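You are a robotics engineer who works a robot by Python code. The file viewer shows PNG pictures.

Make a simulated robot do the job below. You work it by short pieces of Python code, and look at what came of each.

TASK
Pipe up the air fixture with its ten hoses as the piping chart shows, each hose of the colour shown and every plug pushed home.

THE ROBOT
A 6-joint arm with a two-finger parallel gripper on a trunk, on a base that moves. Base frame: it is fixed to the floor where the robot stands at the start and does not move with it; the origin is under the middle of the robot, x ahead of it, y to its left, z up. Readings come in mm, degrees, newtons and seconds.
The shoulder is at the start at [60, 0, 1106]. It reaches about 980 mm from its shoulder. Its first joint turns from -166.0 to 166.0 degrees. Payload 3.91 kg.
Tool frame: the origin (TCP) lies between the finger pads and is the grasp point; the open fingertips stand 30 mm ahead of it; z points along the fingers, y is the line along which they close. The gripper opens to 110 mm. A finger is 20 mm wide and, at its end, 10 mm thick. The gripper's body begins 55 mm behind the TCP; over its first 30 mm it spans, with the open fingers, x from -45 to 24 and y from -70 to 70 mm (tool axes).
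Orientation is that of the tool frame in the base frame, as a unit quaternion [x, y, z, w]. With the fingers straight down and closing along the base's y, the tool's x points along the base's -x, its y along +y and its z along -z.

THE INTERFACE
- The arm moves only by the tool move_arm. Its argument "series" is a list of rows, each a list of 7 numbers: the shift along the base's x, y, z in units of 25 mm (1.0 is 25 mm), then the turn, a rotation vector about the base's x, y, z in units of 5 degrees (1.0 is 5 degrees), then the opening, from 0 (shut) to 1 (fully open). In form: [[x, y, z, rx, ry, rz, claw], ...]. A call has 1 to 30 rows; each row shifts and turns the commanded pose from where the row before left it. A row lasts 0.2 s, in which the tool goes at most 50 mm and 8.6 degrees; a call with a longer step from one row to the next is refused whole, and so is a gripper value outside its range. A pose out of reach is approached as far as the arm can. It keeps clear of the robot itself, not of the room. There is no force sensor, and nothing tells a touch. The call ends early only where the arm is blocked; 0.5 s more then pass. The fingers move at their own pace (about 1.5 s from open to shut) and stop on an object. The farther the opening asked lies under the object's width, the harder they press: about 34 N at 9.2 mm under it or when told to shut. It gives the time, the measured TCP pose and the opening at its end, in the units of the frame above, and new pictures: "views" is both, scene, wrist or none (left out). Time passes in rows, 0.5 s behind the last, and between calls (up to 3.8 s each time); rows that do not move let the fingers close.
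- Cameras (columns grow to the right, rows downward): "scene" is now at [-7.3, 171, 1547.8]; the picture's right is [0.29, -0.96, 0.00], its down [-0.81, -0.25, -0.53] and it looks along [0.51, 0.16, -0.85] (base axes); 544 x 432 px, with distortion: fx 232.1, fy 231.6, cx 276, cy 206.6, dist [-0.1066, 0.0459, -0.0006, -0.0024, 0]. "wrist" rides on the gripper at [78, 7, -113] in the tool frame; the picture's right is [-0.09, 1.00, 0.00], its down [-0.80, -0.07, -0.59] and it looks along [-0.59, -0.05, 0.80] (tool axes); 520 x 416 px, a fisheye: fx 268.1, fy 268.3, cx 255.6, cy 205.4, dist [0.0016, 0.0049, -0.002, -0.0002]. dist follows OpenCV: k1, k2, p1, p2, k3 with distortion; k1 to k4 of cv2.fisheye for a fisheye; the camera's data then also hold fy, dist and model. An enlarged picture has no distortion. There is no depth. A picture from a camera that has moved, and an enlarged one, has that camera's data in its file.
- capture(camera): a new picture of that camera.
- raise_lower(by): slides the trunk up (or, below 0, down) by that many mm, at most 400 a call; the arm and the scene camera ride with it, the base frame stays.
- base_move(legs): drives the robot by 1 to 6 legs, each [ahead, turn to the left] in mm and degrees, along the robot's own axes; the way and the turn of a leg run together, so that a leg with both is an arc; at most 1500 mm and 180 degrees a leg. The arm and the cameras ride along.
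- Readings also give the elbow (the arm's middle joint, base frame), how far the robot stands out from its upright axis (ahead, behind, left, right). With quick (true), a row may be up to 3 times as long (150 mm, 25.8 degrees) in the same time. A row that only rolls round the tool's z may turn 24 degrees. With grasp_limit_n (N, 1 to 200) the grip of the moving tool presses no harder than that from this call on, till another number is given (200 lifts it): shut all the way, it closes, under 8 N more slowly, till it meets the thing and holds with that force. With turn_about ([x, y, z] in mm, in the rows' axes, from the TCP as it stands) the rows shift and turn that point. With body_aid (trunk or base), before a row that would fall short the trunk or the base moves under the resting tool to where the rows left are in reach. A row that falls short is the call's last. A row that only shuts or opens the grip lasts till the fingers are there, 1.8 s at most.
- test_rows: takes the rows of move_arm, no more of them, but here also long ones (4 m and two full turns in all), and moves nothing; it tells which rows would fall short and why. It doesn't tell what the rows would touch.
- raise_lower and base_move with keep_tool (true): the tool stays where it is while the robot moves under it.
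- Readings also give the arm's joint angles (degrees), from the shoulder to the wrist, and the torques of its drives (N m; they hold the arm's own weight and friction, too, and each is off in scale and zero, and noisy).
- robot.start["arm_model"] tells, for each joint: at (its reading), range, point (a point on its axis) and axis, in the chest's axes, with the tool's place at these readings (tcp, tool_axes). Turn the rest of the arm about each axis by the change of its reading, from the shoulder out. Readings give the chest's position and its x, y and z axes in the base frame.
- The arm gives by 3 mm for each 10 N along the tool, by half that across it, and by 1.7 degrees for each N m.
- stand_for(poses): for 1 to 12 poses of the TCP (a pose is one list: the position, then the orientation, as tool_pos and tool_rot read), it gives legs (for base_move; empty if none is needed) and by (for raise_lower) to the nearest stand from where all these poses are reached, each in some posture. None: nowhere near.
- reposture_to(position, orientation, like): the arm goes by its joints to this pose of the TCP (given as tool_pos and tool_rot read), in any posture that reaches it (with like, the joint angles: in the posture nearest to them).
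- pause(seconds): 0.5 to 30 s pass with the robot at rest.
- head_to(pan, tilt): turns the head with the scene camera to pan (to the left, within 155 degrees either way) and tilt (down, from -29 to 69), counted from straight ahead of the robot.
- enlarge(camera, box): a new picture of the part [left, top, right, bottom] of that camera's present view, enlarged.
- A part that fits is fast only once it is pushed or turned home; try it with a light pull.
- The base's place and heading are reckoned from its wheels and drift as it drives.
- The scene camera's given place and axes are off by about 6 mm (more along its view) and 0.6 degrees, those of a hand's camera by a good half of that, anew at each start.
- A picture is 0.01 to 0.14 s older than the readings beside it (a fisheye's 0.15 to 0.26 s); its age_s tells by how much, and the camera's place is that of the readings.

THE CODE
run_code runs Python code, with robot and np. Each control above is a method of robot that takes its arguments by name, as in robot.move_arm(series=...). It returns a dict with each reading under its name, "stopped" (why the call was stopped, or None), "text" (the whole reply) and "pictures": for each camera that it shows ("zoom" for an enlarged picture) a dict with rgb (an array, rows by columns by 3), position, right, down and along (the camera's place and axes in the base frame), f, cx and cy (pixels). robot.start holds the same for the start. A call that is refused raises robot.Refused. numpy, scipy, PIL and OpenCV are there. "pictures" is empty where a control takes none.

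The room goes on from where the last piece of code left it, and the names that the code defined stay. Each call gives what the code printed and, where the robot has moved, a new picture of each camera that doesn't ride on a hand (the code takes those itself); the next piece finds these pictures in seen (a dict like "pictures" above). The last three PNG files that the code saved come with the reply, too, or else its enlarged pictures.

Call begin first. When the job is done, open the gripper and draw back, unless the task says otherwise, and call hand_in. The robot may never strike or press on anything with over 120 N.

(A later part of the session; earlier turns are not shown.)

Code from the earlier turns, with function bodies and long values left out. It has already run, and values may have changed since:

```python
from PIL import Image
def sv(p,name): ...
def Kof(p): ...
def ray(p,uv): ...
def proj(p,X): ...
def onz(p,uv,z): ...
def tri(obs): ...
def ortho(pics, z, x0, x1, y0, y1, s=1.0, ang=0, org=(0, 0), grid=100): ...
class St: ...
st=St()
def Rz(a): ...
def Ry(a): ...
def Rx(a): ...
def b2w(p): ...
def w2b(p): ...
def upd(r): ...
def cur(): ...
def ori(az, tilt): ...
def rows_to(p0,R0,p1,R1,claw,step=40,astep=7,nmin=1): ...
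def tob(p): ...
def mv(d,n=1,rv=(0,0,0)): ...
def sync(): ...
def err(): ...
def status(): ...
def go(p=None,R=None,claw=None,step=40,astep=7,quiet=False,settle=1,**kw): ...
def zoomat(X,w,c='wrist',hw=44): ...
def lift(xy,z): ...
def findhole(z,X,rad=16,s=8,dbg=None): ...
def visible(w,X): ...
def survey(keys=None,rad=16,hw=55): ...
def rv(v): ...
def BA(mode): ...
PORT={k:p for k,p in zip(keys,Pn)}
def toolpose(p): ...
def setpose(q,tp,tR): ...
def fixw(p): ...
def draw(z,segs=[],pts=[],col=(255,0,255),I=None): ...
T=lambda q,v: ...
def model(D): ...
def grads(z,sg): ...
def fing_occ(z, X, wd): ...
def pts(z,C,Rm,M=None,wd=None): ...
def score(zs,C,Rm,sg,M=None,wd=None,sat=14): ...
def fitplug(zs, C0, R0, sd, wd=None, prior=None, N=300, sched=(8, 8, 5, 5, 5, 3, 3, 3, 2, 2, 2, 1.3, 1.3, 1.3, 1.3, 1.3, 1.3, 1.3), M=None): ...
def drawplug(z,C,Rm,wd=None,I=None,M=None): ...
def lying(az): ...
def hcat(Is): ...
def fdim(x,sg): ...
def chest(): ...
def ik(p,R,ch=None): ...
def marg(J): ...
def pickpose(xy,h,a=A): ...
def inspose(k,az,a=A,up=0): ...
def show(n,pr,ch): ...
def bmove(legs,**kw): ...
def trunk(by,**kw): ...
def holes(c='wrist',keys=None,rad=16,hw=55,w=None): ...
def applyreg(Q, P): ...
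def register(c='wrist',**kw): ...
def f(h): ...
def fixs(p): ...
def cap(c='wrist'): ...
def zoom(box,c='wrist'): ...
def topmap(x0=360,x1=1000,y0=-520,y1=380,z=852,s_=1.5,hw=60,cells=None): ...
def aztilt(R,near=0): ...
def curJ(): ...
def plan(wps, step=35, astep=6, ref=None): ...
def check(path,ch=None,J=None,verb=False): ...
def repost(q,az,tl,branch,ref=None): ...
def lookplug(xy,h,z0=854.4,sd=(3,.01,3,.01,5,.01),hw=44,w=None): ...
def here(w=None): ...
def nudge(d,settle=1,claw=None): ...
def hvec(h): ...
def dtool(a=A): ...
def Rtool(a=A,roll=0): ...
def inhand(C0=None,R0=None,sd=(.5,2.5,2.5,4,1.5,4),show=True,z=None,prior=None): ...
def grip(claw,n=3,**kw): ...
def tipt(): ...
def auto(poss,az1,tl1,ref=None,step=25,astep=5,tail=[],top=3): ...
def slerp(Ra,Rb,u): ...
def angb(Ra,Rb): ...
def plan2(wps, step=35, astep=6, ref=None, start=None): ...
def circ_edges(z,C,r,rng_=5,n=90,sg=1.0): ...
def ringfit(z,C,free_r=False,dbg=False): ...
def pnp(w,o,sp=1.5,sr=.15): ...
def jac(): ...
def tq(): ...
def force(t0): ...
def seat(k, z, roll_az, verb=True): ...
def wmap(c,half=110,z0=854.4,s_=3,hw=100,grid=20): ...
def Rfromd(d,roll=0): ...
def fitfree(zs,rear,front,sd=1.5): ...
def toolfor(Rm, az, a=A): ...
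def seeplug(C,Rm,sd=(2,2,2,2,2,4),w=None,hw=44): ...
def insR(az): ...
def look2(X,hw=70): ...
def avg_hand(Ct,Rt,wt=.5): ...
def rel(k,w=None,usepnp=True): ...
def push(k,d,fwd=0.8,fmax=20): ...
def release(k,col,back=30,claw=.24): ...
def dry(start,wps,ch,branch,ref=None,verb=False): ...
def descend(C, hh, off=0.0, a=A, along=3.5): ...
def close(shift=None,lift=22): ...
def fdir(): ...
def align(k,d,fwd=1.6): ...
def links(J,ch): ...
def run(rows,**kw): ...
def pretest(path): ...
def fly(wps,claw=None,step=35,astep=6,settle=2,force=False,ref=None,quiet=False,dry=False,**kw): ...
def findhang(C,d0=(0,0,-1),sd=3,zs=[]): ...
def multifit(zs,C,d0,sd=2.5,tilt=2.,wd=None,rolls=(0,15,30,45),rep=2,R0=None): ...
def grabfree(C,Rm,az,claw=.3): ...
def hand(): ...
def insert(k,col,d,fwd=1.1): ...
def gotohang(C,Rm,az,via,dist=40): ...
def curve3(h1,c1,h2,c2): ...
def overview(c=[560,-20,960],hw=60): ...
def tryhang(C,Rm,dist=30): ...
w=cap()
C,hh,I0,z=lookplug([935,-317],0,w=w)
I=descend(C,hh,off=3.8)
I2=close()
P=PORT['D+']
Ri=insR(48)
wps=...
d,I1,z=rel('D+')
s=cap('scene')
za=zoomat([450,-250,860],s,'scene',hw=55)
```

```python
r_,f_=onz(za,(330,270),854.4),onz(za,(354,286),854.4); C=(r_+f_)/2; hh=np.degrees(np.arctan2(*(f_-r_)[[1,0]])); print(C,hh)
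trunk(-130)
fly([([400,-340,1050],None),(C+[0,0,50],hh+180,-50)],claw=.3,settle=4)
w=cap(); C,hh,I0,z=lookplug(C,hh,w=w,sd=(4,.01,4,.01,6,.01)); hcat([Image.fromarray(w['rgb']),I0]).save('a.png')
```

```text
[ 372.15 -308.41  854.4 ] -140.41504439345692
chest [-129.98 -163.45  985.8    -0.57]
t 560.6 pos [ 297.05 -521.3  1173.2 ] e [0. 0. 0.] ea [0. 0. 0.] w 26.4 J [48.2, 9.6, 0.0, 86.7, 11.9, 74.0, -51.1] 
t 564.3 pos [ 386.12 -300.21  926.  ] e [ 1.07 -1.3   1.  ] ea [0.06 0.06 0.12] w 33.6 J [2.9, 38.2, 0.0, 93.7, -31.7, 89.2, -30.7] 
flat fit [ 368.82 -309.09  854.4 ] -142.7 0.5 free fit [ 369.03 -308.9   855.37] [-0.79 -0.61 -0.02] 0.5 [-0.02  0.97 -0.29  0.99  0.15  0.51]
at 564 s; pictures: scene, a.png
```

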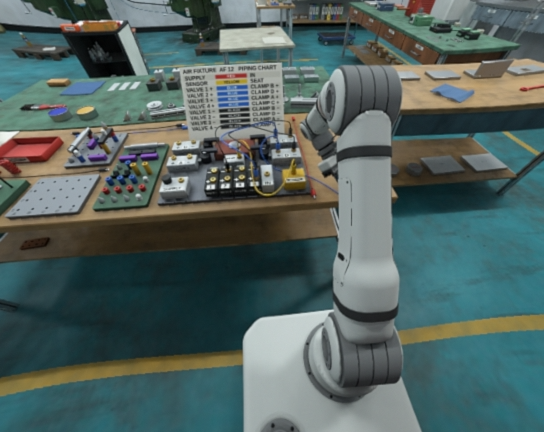

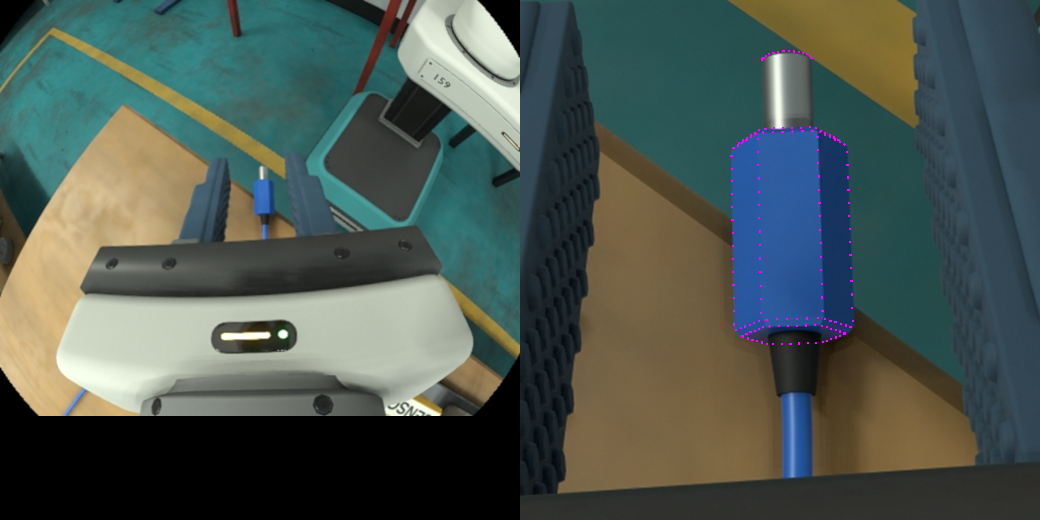

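```python
I=descend(C,hh,off=0); I2=close(); hcat([I,I2]).save('b.png')
P=PORT['2+']; Ri=insR(-10)
wps=[([375,-310,950],st.cR),([400,-270,1090],None),([410,-80,1130],None),([385,115,1030],Ri),(P+[-30,5,35],Ri),(P+[0,0,18],Ri)]
fly(wps,ref=tipt(),dry=2)
```

```text
flat fit [ 368.33 -308.58  854.37] -142.5 0.5 free fit [ 368.41 -308.53  854.65] [-0.79 -0.61 -0.02] 0.51 [ 0.01  0.27 -0.09  0.85  0.13  0.43]
corr [-0.76  2.55 -2.02]
flat fit [ 369.61 -309.26  854.35] -142.2 0.51 free fit [ 369.61 -309.31  853.97] [-0.79 -0.61 -0.01] 0.52 [ 0.04 -0.38  0.03  0.66 -0.    0.62]
corr [-0.05 -1.04 -6.2 ]
z 856.2423106173081 F [-0.89 -1.03  3.76]
flat fit [ 369.36 -309.55  854.4 ] -142.2 0.56 free fit [ 369.66 -309.35  855.3 ] [-0.79 -0.61 -0.02] 0.56 [ 0.02  0.9  -0.35  1.07 -0.15  0.61]
in tool [-4.83  0.03 29.17]
in hand [-4.96  0.45 30.17] along/below 3.9 2.6 a 40.0 side 0.0 roll -2.0 s 0.5 w 14.4
[ 394. -292.  923.] [  3.  40.  91. -30.  91. -29.]
[ 403. -287.  948.] [  2.  39.  88. -30.  94. -31.]
[ 412. -282.  973.] [  2.  38.  85. -29.  98. -32.]
[ 416. -276. 1005.] [  2.  35.  84. -27.  99. -32.]
[ 420. -270. 1036.] [  2.  32.  82. -25.  99. -31.]
[ 423. -263. 1067.] [  2.  29.  80. -23. 100. -30.]
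[ 426. -257. 1099.] [  2.  27.  78. -21. 100. -28.]
[ 428. -251. 1129.] [  2.  25.  75. -19. 101. -27.]
[ 427. -225. 1137.] [ -0.  22.  76. -16.  99. -22.]
[ 426. -200. 1145.] [ -2.  20.  78. -14.  97. -18.]
[ 424. -174. 1153.] [ -4.  18.  79. -12.  94. -13.]
[ 423. -149. 1160.] [ -7.  16.  80. -11.  91.  -8.]
[ 421. -123. 1168.] [-10.  14.  82. -10.  88.  -3.]
[ 419.  -97. 1174.] [-12.  12.  83. -10.  85.   2.]
[ 417.  -71. 1181.] [-15.  10.  84. -10.  82.   8.]
[ 410.  -48. 1169.] [-19.   8.  89. -11.  76.  14.]
[ 403.  -24. 1157.] [-22.   6.  94. -13.  70.  21.]
[ 396.   -1. 1144.] [-26.   5.  98. -16.  64.  29.]
[ 389.   23. 1131.] [-29.   4. 101. -19.  59.  37.]
[ 382.   47. 1118.] [-33.   4. 105. -24.  54.  47.]
[ 375.   70. 1105.] [-38.   4. 108. -31.  50.  59.]
[ 369.   94. 1091.] [-42.   5. 110. -38.  48.  71.]
[ 362.  119. 1077.] [-46.   7. 112. -47.  47.  84.]
[ 379.  111. 1049.] [-44.  10. 113. -50.  42.  87.]
[ 395.  104. 1020.] [-42.  13. 114. -53.  39.  90.]
[412.  96. 992.] [-39.  16. 115. -57.  35.  93.]
[442.  91. 975.] [-37.  20. 112. -59.  33.  93.]
(14, 13, array([-37.,  20., 112., -59.,  33.,  93.])) every row is in reach
at 569 s; pictures: scene, b.png
```

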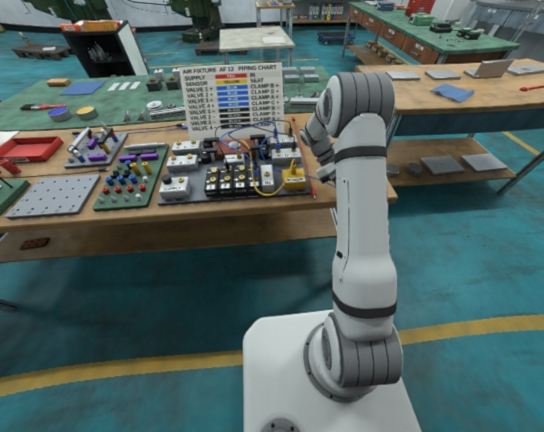

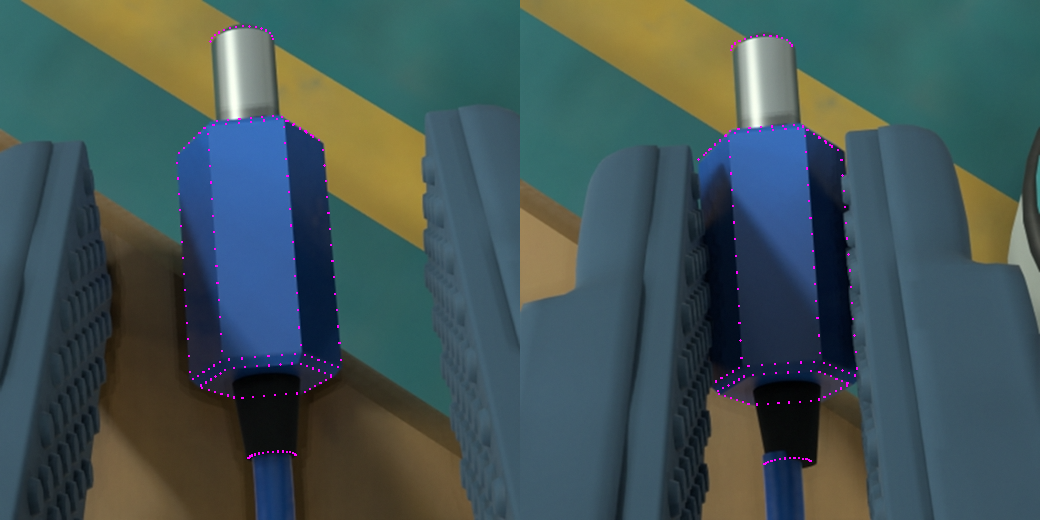

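```python
fly([([385,-300,960],st.cR)],ref=tipt(),step=15,settle=3)
Ct,Rt,I2,z=inhand(st.Ct,st.Rt,sd=(.3,1,1,1,.5,2),prior=[9,9,9,2,2,9])
hcat([look2([480,-180,930],hw=45),I2]).save('a.png')
```

```text
t 571.1 pos [ 424.11 -271.59  983.2 ] e [ 1.69  0.43 -0.01] ea [-0.18 -0.   -0.08] w 14.4 J [0.6, 39.1, 0.0, 81.7, -29.2, 100.7, -32.8] 
in hand [-4.89  0.45 30.03] along/below 3.9 2.4 a 39.9 side 0.0 roll -2.1 s 0.52 w 14.4
at 571 s; pictures: scene, a.png
```

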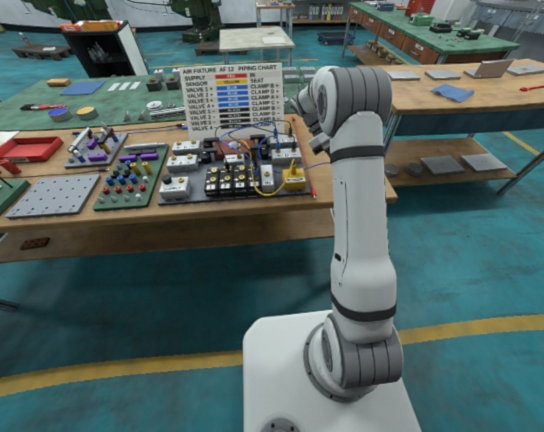

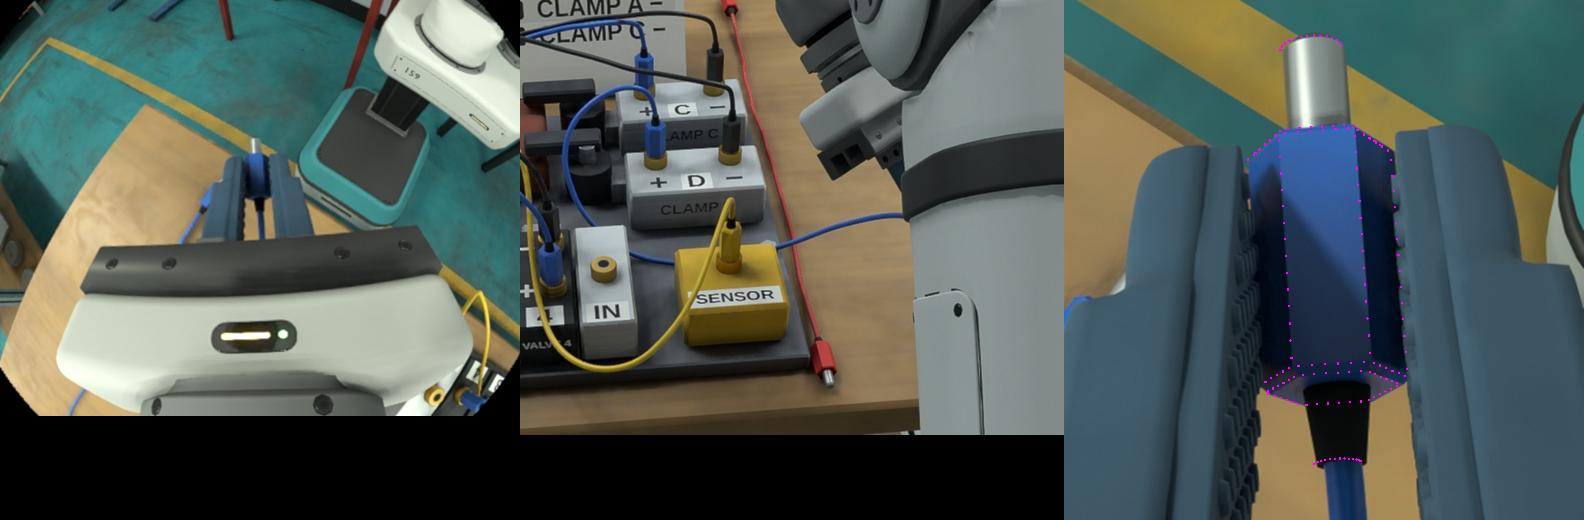

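```python
wps=[([370,-340,1120],ori(20,-10)),([380,-90,1180],ori(0,20)),([370,115,1060],Ri),(P+[-30,5,35],Ri),(P+[0,0,18],Ri)]
fly(wps[:2],ref=tipt(),step=22,astep=4,settle=2)
look2([500,-100,1000],hw=60).save('b.png')
fly(wps[2:],ref=tipt(),step=22,astep=4,settle=3)
st.off=np.zeros(3)
d,I1,z=rel('2+'); hcat([look2([530,0,960]),I1]).save('a.png')
```

```text
t 576.7 pos [ 374.09  -90.2  1231.1 ] e [-0.08  0.26 -0.75] ea [ 0.24  0.21 -0.02] w 14.4 J [-11.5, -3.7, 0.0, 93.8, -3.6, 70.4, 11.6] 
t 581.8 pos [445.14  92.47 974.9 ] e [ 3.36  1.07 -0.18] ea [0.09 0.14 0.2 ] w 14.4 J [-36.4, 20.0, 0.0, 111.4, -58.7, 32.3, 92.2] 
ring [ 0.55  1.69 17.66] n 74 off [ 2.32 -0.71  0.5 ]
pnp ['1-', '1+', '3-', 'IN', 'SUP', '2+'] [-3.23  0.74 -0.25  0.14 -0.23  0.13] 2.8
   by pnp [-0.16  1.88 17.99]
at 582 s; pictures: scene, b.png, a.png
```

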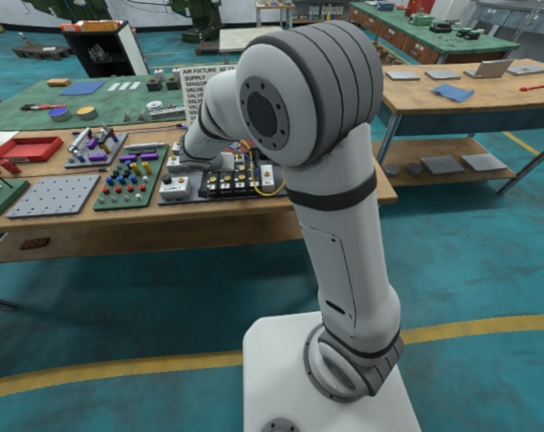

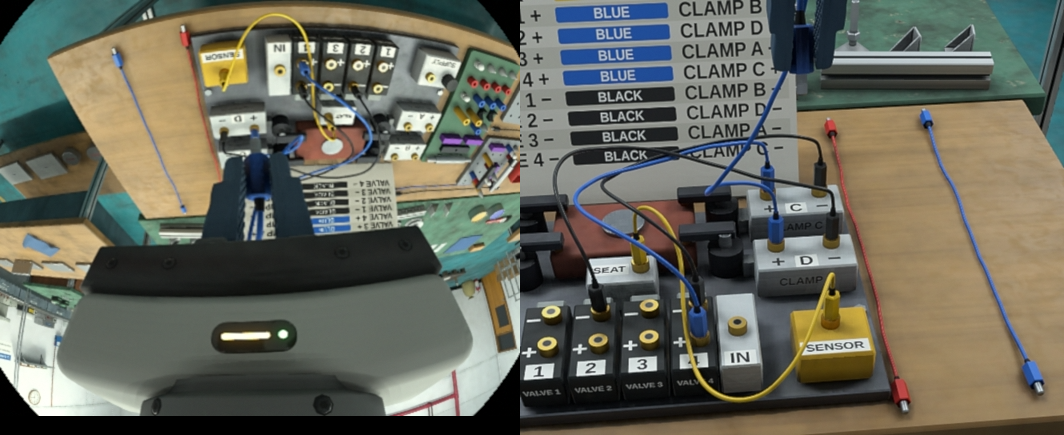

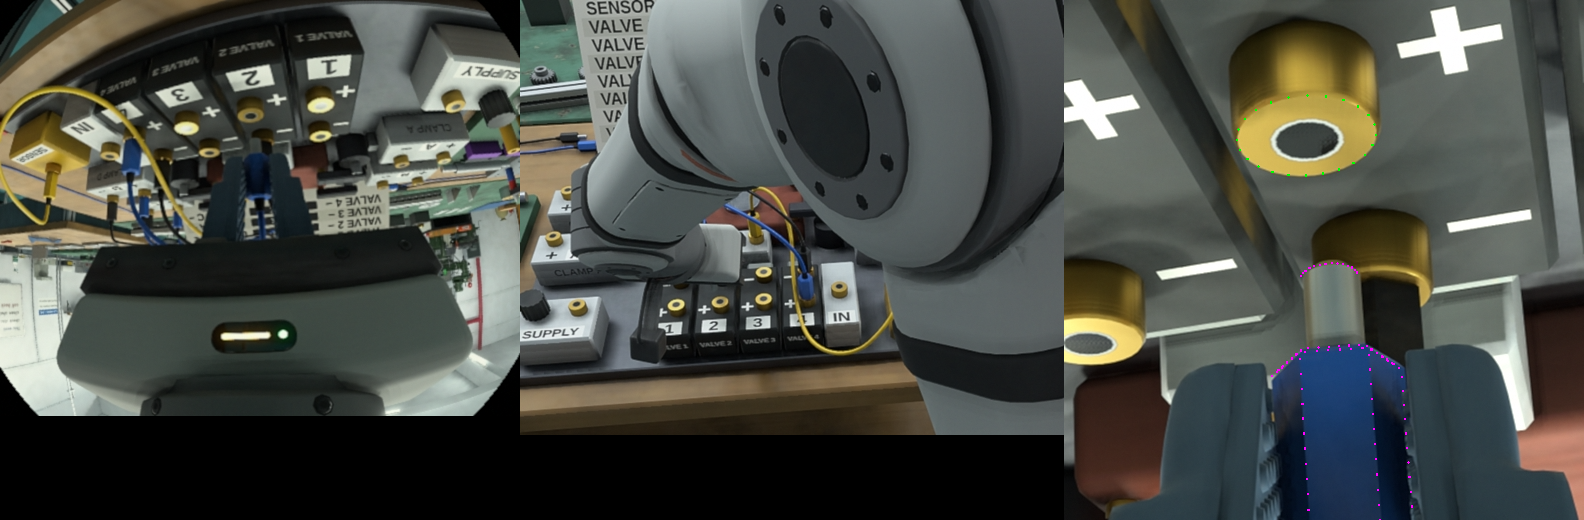

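```python
insert('2+','blue',d).save('a.png')
go(st.cp-fdir()*60+[0,0,40],settle=1)
fly([([400,-100,1150],None),([370,-400,1150],10,15)])
zA=overview(hw=60)
trunk(130)
bmove([[150,0]])
register('scene',rad=14,hw=45)
zB=overview(hw=65)
hcat([Image.fromarray(zA['rgb']),Image.fromarray(zB['rgb'])]).resize((1632,652),Image.BICUBIC).save('b.png')
```

```text
ring [ 2.25 -0.79  5.13] n 69 off [ 1.9  -1.09  0.45]
pnp ['1-', '1+', '3-', '3+', 'IN', 'SUP', '2+'] [-2.78  1.13 -0.16  0.02 -0.15  0.23] 1.4
   by pnp [ 1.5  -0.65  5.48]
0 cmd z -1.9 meas [ 1.63  0.41 -2.21] F [-1.27  0.58  2.88]
1 cmd z -4.9 meas [ 1.28  0.04 -3.29] F [ 5.87 -0.52  3.26]
2 cmd z -7.9 meas [ 2.42 -0.27 -6.88] F [2.9  0.71 6.36]
3 cmd z -10.9 meas [ 2.87 -0.68 -7.95] F [ 4.77 -1.12  7.86]
4 cmd z -13.9 meas [ 2.91  0.44 -8.49] F [ 2.63  1.2  10.37]
5 cmd z -16.9 meas [ 3.07 -0.8  -9.74] F [ 3.32  0.11 14.32]
6 cmd z -19.9 meas [  2.19   0.36 -13.18] F [-0.35 -0.52 15.07]
7 cmd z -22.9 meas [  2.04   0.22 -14.4 ] F [ 2.54  1.53 18.5 ]
8 cmd z -25.9 meas [  2.14   0.05 -14.35] F [ 1.07  0.32 25.37]
in-hole forward offset 2.5 depth -14.4
t 593.4 pos [ 366.54  104.26 1006.  ] e [-0.67  0.15  0.49] ea [ 0.1  -0.13  0.34] w 26.4 J [-44.0, 10.9, 0.0, 118.9, -56.5, 38.0, 95.6] 
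t 597.2 pos [ 362.61 -403.33 1174.  ] e [ 4.19 -0.37  0.79] ea [ 0.16 -0.23  0.11] w 26.4 J [32.9, 6.4, 0.0, 90.7, 11.1, 72.1, -46.1] 
chest [-129.98 -164.18 1114.4    -0.58]
t 599.9 pos [ 362.43 -405.04 1300.9 ] e [0. 0. 0.] ea [0. 0. 0.] w 26.4 J [32.8, 6.4, 0.0, 90.6, 11.0, 72.1, -45.9] 
chest [  17.   -164.31 1114.9    -0.6 ]
t 602.1 pos [ 508.79 -405.92 1302.  ] e [0. 0. 0.] ea [0. 0. 0.] w 26.4 J [32.7, 6.5, 0.0, 90.5, 10.8, 72.5, -45.6] 
reg n 10 shift [-0.54 -1.4 ] ang -0.05 res 0.13
at 602 s; pictures: scene, a.png, b.png
```

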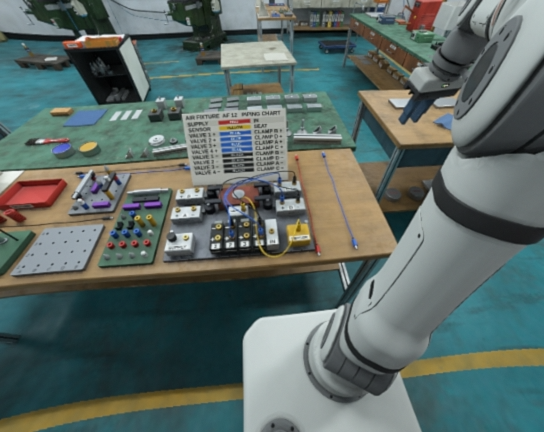

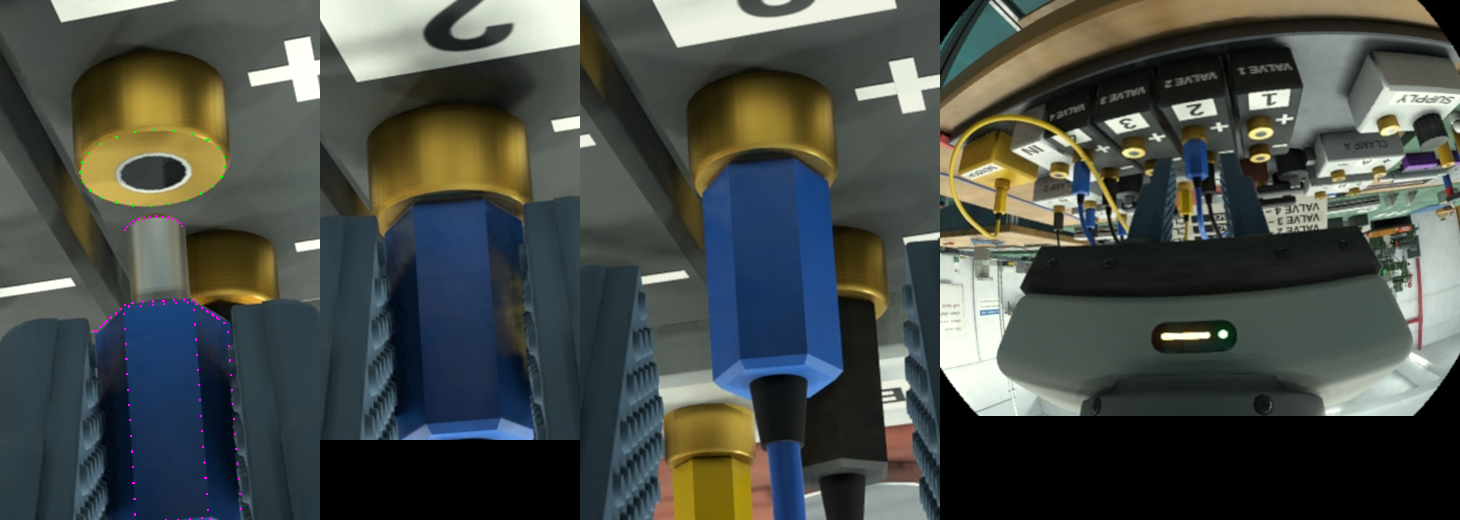

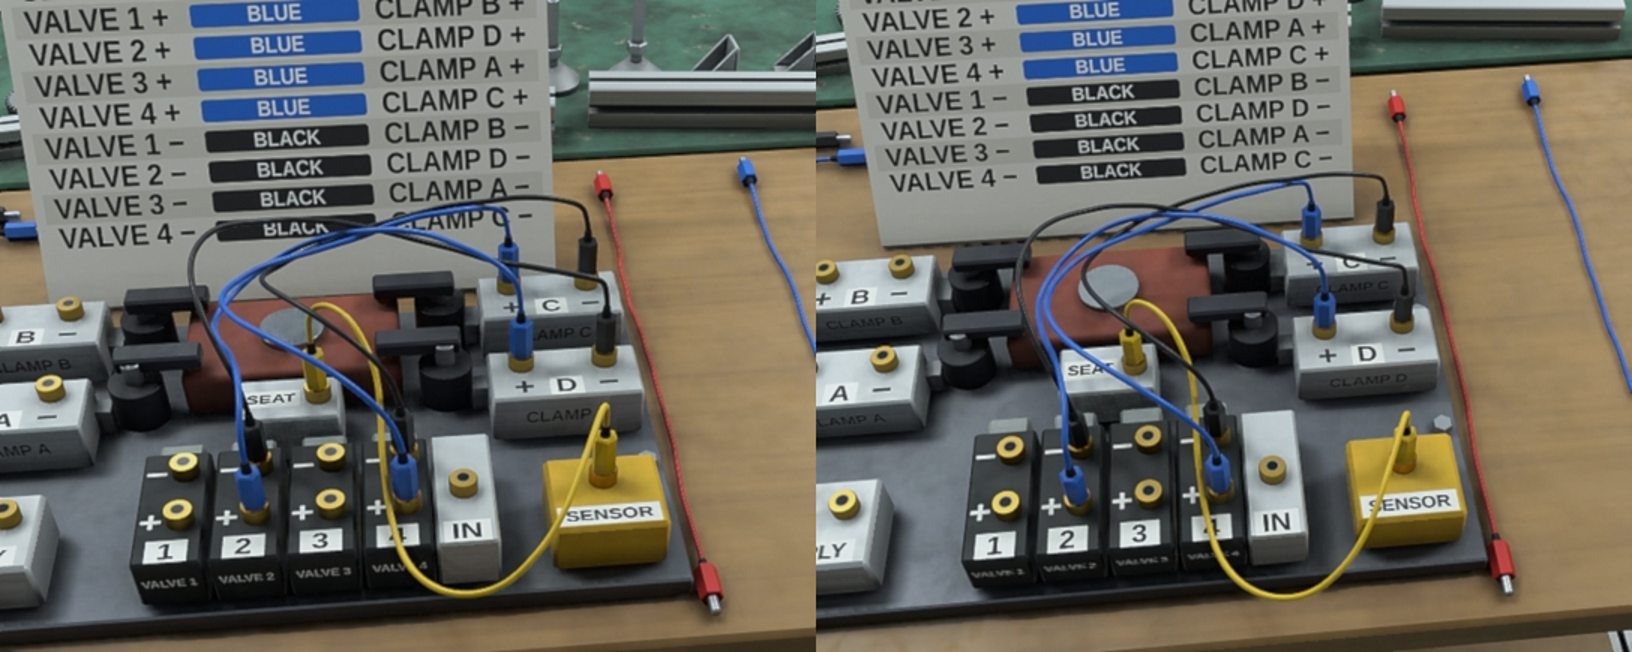

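```python
fly([([420,-420,1300],0,0)])
bmove([[0,90],[600,0],[0,-90]])
upd(robot.head_to(pan=-15,tilt=50))
register('scene',rad=25,hw=45)
```

```text
t 603.5 pos [ 415.03 -420.25 1327.7 ] e [0.53 0.65 2.2 ] ea [0.15 0.21 0.11] w 26.4 J [36.5, 2.1, 0.0, 90.6, 0.0, 87.6, -37.2] 
chest [  25.99  456.36 1114.1    -0.15]
t 616.5 pos [ 423.73  201.   1327.4 ] e [0. 0. 0.] ea [0. 0. 0.] w 26.4 J [36.6, 2.0, 0.0, 90.7, 0.0, 87.3, -37.4] 
reg n 7 shift [  7.24 -13.79] ang -0.76 res 0.07
at 618 s; pictures: scene, 1333_zoom.png, 1334_zoom.png
```

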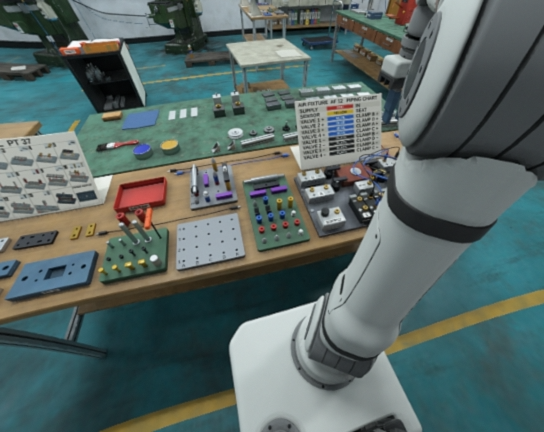

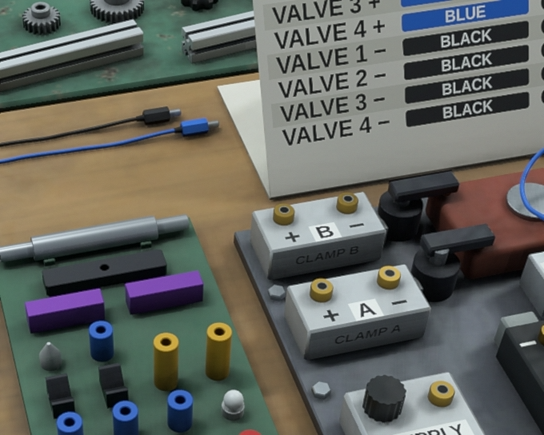

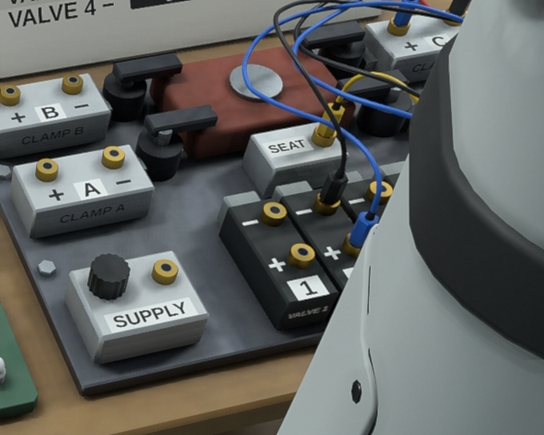

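```python
upd(robot.head_to(pan=5,tilt=50))
REF_LEFT=topmap(x0=360,x1=1000,y0=230,y1=1250,z=854.4,s_=1.5); REF_LEFT.save('a.png')
s=cap('scene'); L1=zoomat([780,680,880],s,'scene',hw=45); L2=zoomat([620,1020,880],s,'scene',hw=45); L3=zoomat([580,450,880],s,'scene',hw=50)
hcat([Image.fromarray(q['rgb']) for q in(L2,L1,L3)]).save('b.png')
```

```text
at 619 s; pictures: scene, a.png, b.png
```

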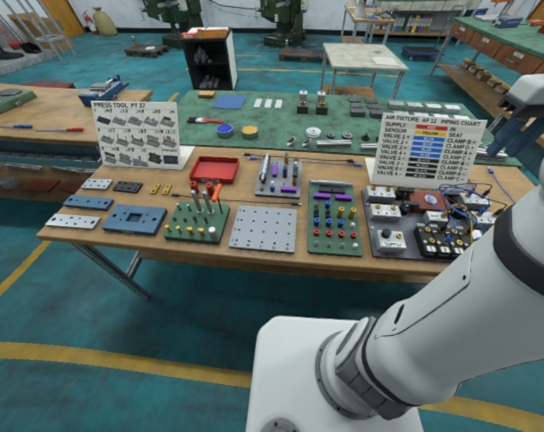

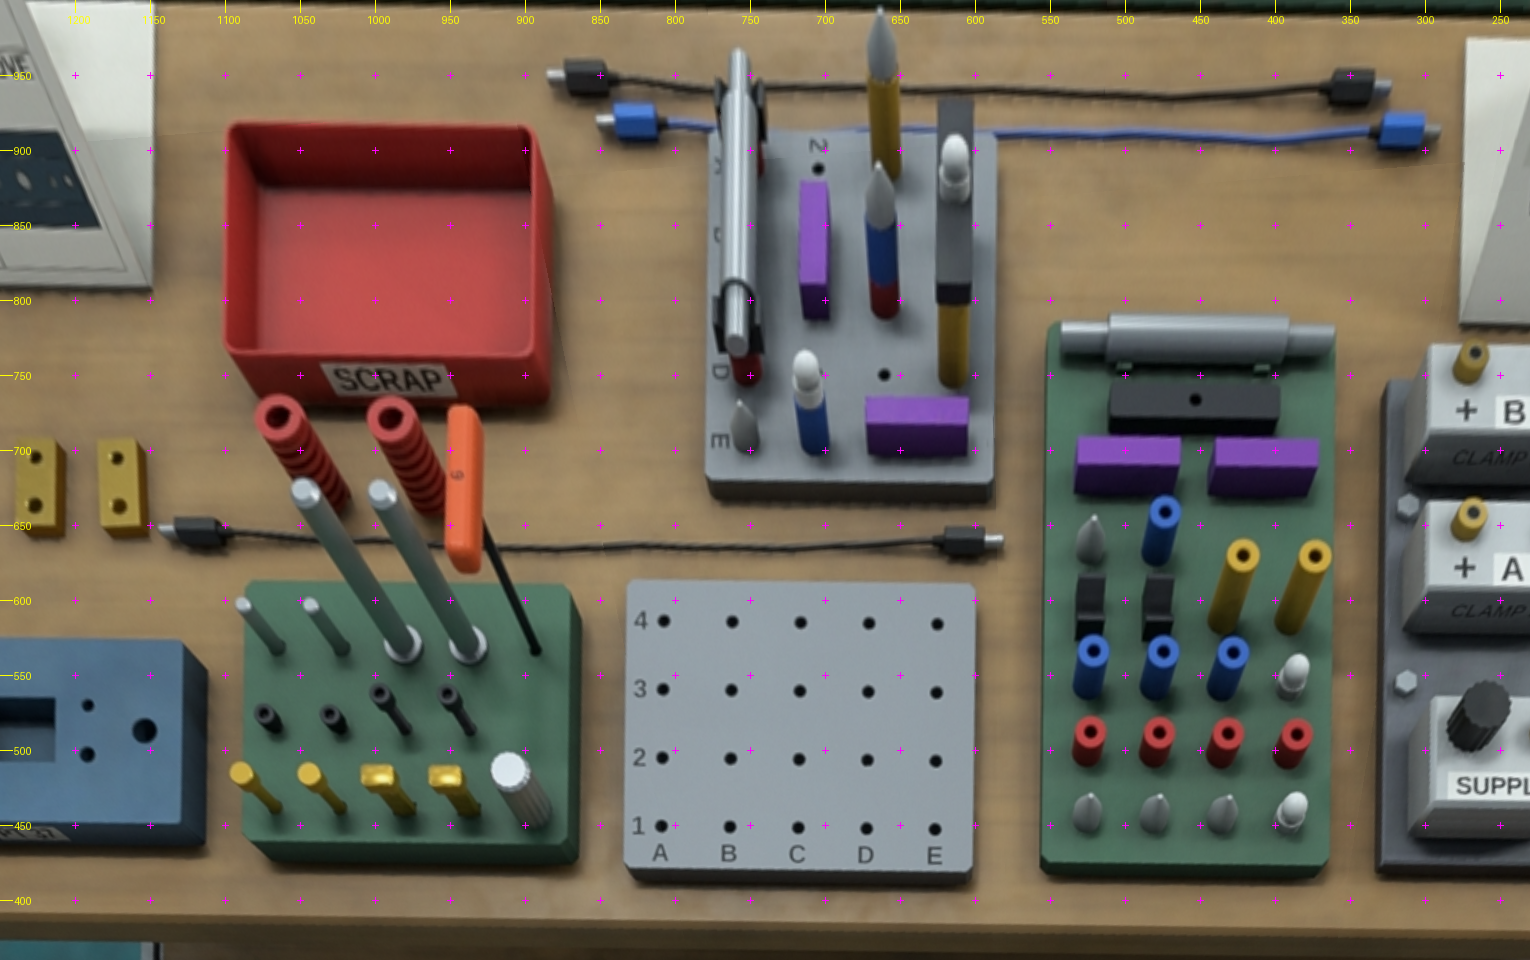

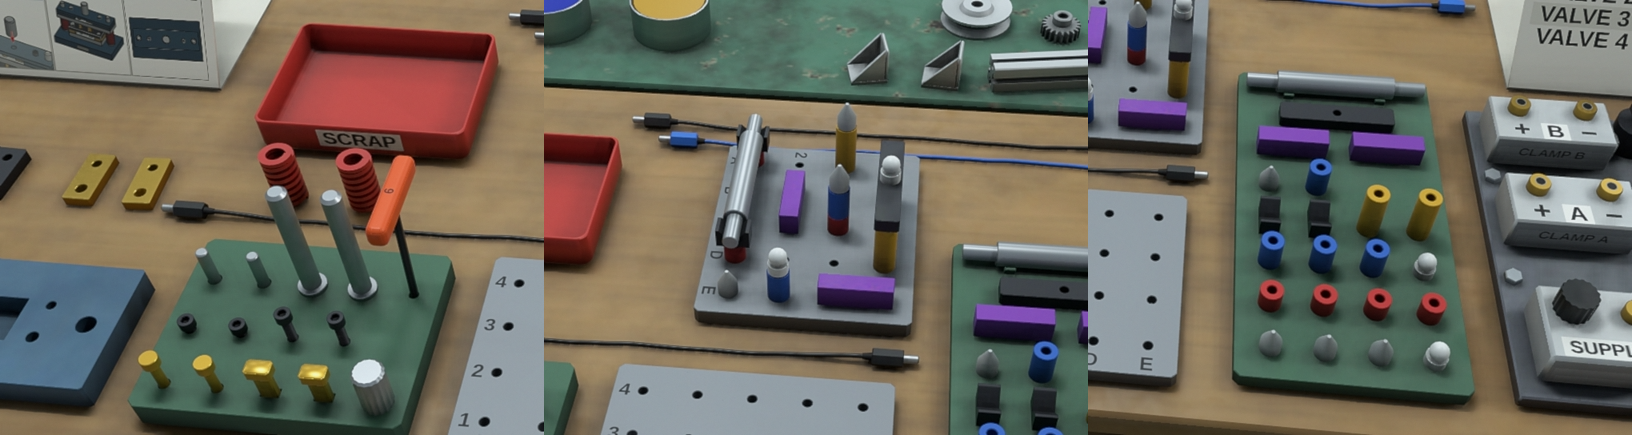

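```python
print(chest())
for ch in([140,470,1114,0.6],[140,470,1020,.6]):
    ch=np.array(ch); show('blk',pickpose((942,348),-90),ch); show('B-',inspose('B-',45),ch); show('B- 0',inspose('B-',10),ch); show('B+',inspose('B+',-45),ch)
bmove([[120,0]])
register('scene',rad=14,hw=45)
fly([([650,330,1250],45,-20),([900,380,1080],90,-40)],claw=1,dry=1)
```

```text
[  15.26  462.74 1114.1     0.6 ]
   blk [([-3.0, 80.0, 38.0, -52.0, 75.0, -66.0], 36), ([-3.0, 80.0, 38.0, 128.0, -75.0, 114.0], 36)]
   B- [([42.0, 42.0, 106.0, 60.0, 48.0, -133.0], 39), ([42.0, 42.0, 106.0, -120.0, -48.0, 47.0], 41)]
   B- 0 [([37.0, 35.0, 122.0, 102.0, 29.0, -143.0], 25), ([37.0, 35.0, 122.0, -78.0, -29.0, 37.0], 25)]
   B+ [([11.0, 32.0, 129.0, -123.0, 26.0, 154.0], 18), ([11.0, 32.0, 129.0, 57.0, -26.0, -26.0], 18)]
   blk [([-3.0, 70.0, 43.0, -51.0, 78.0, -70.0], 37), ([-3.0, 70.0, 43.0, 129.0, -78.0, 110.0], 35)]
   B- [([42.0, 32.0, 105.0, 52.0, 54.0, -122.0], 42), ([42.0, 32.0, 105.0, -128.0, -54.0, 58.0], 36)]
   B- 0 [([37.0, 23.0, 121.0, 78.0, 29.0, -116.0], 26), ([37.0, 23.0, 121.0, -102.0, -29.0, 64.0], 26)]
   B+ [([11.0, 19.0, 127.0, -93.0, 22.0, 121.0], 20), ([11.0, 19.0, 127.0, 87.0, -22.0, -59.0], 20)]
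chest [ 140.25  461.97 1114.9     0.41]
t 621.1 pos [ 540.81  212.66 1328.3 ] e [0. 0. 0.] ea [0. 0. 0.] w 26.4 J [36.6, 2.0, 0.0, 90.7, 0.0, 87.3, -37.4] 
reg n 6 shift [-1.05 -0.71] ang -0.09 res 0.12
(18, 5, array([ -5.,  52.,  55., -41.,  80., -75.])) every row is in reach
at 621 s; pictures: scene, 1354_zoom.png, 1355_zoom.png, 1356_zoom.png
```

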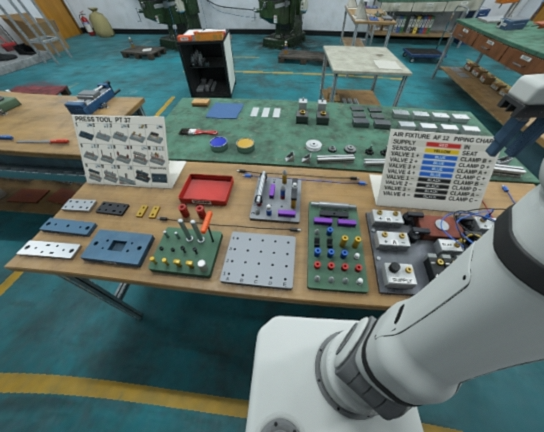

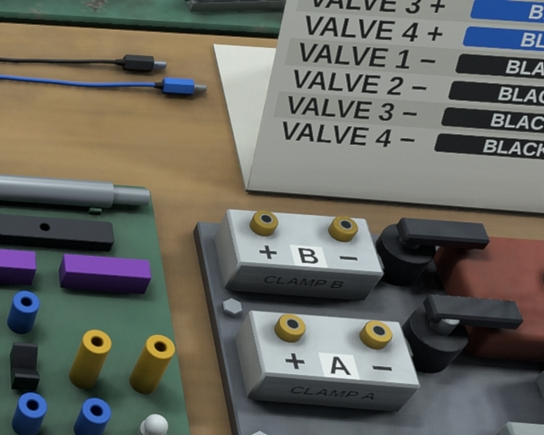

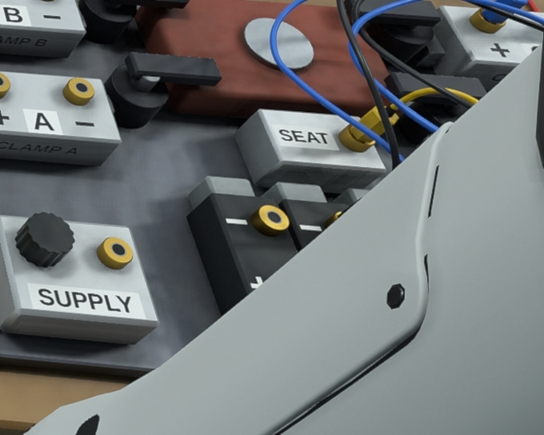

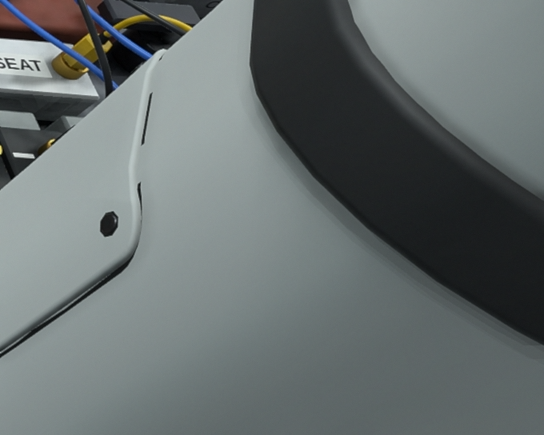

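```python
fly([([650,350,1250],45,-20),([900,400,1080],90,-40),([942,365,960],90,-50)],claw=.6,settle=3)
w=cap(); s=cap('scene'); hcat([Image.fromarray(w['rgb']),Image.fromarray(zoomat([950,450,900],s,'scene',hw=45)['rgb'])]).save('a.png')
```

```text
t 626.2 pos [944.57 381.2  980.2 ] e [ 1.67  0.2  -0.4 ] ea [ 0.34  0.27 -0.05] w 66.2 J [-5.2, 70.8, 0.0, 40.1, -50.2, 81.0, -70.3]
at 626 s; pictures: scene, a.png
```

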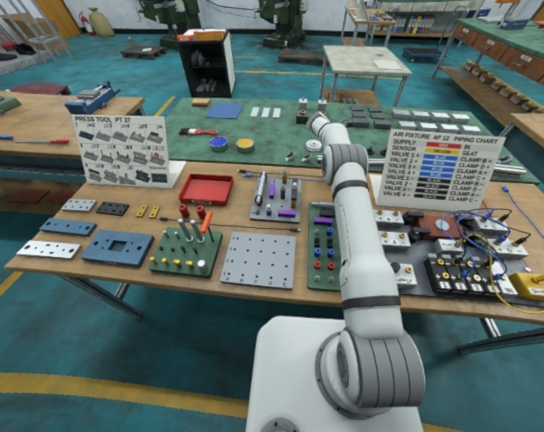

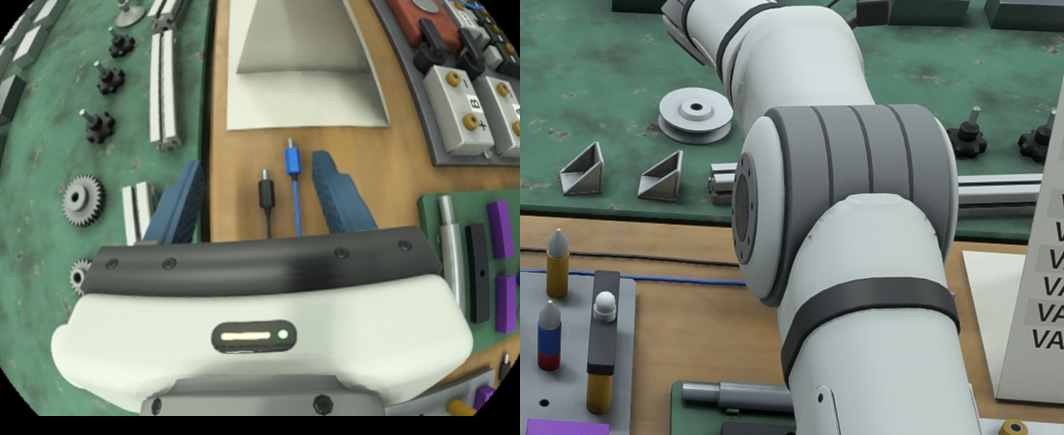

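```python
fly([([943,350,905],90,-50)],claw=.225,settle=4)
w=cap(); C,hh,I0,z=lookplug([942,348],-89,w=w)
I=descend(C,hh,off=1.5); I2=close(lift=15); hcat([I0,I,I2]).save('a.png')
```

```text
t 627.5 pos [945.33 367.53 926.6 ] e [1.43 1.53 1.  ] ea [-0.09 -0.25 -0.14] w 24.7 J [-4.3, 75.1, 0.0, 40.0, -51.5, 77.6, -67.2] 
flat fit [938.37 344.38 854.39] -90.7 0.5 free fit [938.38 344.42 854.52] [-0.01 -1.   -0.  ] 0.5 [ 0.02  0.13 -0.05  0.22  0.01  0.3 ]
flat fit [937.93 343.93 854.69] -90.9 0.52 free fit [937.98 344.34 855.95] [-0.01 -1.    0.  ] 0.54 [ 0.04  1.26 -0.4   0.45  0.1   0.21]
corr [-2.57 -0.29 -4.66]
flat fit [938.48 345.88 854.43] -90.9 0.52 free fit [938.48 345.67 853.94] [-0.01 -1.   -0.  ] 0.52 [ 0.01 -0.49  0.21  0.03  0.15  0.28]
corr [ 0.77 -0.09 -3.98]
z 856.8619315246573 F [-0.42  0.34 -0.59]
z 856.7085387253677 F [-0.41 -0.3  -0.  ]
flat fit [939.6  344.99 854.28] -90.8 0.54 free fit [939.6  344.94 854.18] [-0.01 -1.   -0.  ] 0.54 [-0.   -0.1   0.05  0.2   0.08  0.05]
in tool [-5.41  1.33 29.41]
in hand [-4.86  0.63 29.12] along/below 3.2 1.8 a 40.0 side -1.5 roll -0.8 s 0.5 w 14.6
at 634 s; pictures: scene, a.png
```

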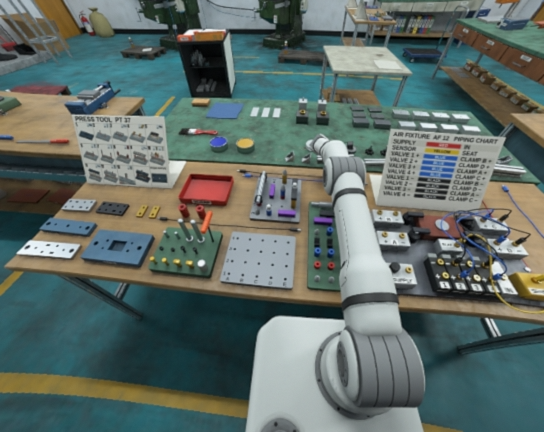

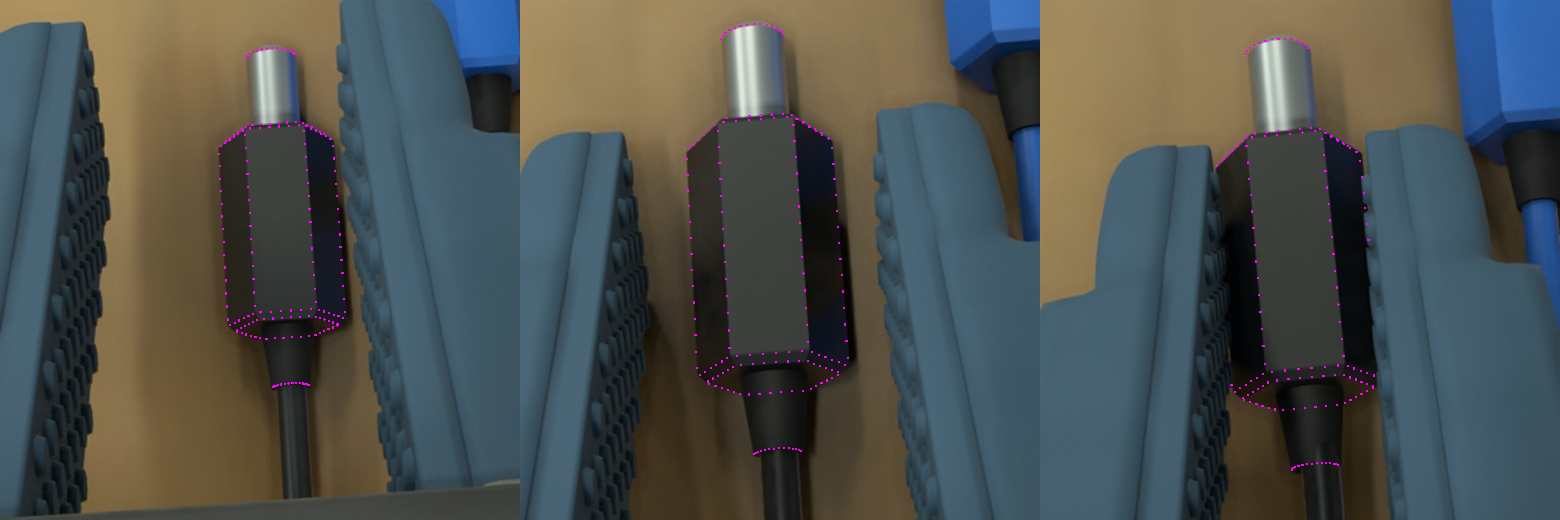

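```python
st.Rt=slerp(st.Rt,Rtool(),.6)
fly([([938,365,930],st.cR),([948,385,1060],None),([965,390,1220],ori(140,-70))],ref=tipt(),step=18,astep=4,settle=3)
s=cap('scene'); I1=Image.fromarray(zoomat([900,640,960],s,'scene',hw=55)['rgb'])
fly([([968,395,1340],ori(150,-75))],ref=tipt(),step=15,astep=4,settle=3)
s=cap('scene'); I2=Image.fromarray(zoomat([900,560,1000],s,'scene',hw=65)['rgb'])
hcat([I1,I2]).save('a.png')
```

```text
t 639.2 pos [ 926.51  423.17 1226.6 ] e [0.27 0.2  1.24] ea [ 0.18  0.21 -0.21] w 14.5 J [-7.8, 31.4, 0.0, 86.4, -88.8, 44.7, -70.4] 
t 642.2 pos [ 924.26  420.99 1340.7 ] e [ 0.39  0.11 -0.21] ea [0.31 0.03 0.15] w 14.5 J [-5.3, 22.9, 0.0, 84.3, -88.3, 34.3, -81.3]
at 643 s; pictures: scene, a.png
```

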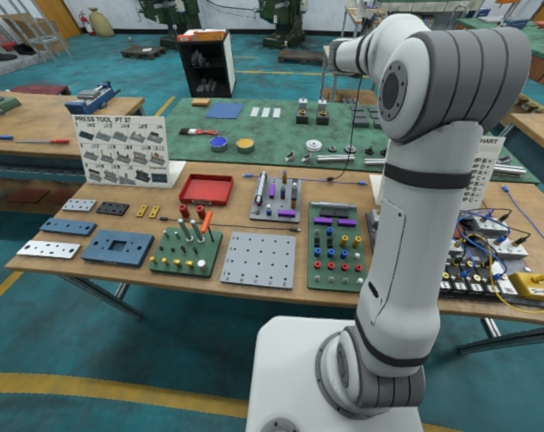

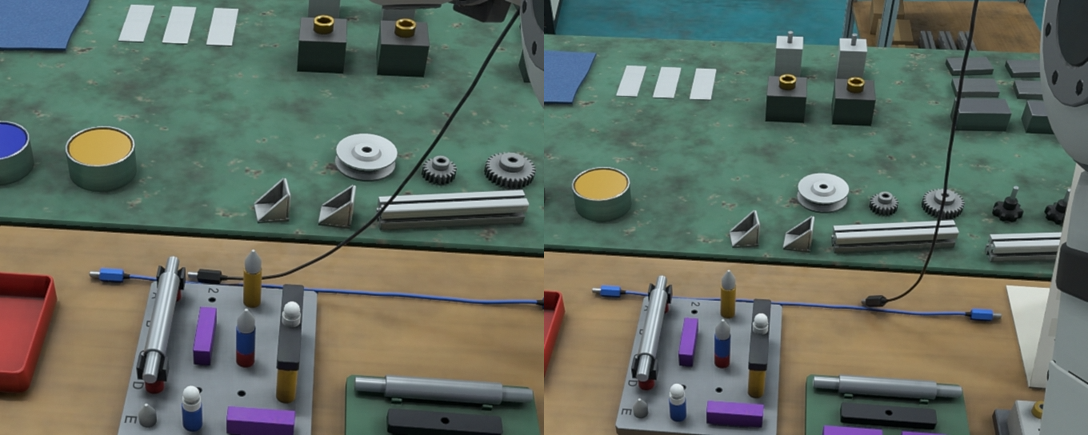

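```python
fly([([965,420,1400],None),([950,420,1500],ori(150,-75))],ref=tipt(),step=12,astep=4,settle=3)
upd(robot.pause(seconds=2))
s=cap('scene'); I1=Image.fromarray(zoomat([900,460,1000],s,'scene',hw=65)['rgb']); I1.save('a.png')
for Rf in (ori(45,40),ori(-30,40)):
  for ch in([-60,462,1114,.4],[-60,462,1000,.4]):
    print(dry((st.cp-[200,0,0],st.cR),[([560,360,1470],None),([345,270,1400],None),([340,250,1150],Rf),([520,240,1030],Rf),(PORT['B-']+[0,0,20],Rf)],ch,0,tipt()))
```

```text
t 646.6 pos [ 906.    447.27 1499.  ] e [ 0.13  1.4  -1.91] ea [0.31 0.03 0.15] w 14.5 J [-8.3, 20.8, 0.0, 63.1, -60.6, 43.8, -115.9] 
(array([  -8.,   21.,   63.,  -61.,   44., -116.]), (0, 8, array([  30.,   56.,   67.,   49.,   56., -103.])))
None
(array([  -8.,   21.,   63.,  -61.,   44., -116.]), (-10, 20, array([ 15.,  44.,  92., -63.,  11.,  75.])))
None
at 649 s; pictures: scene, a.png
```

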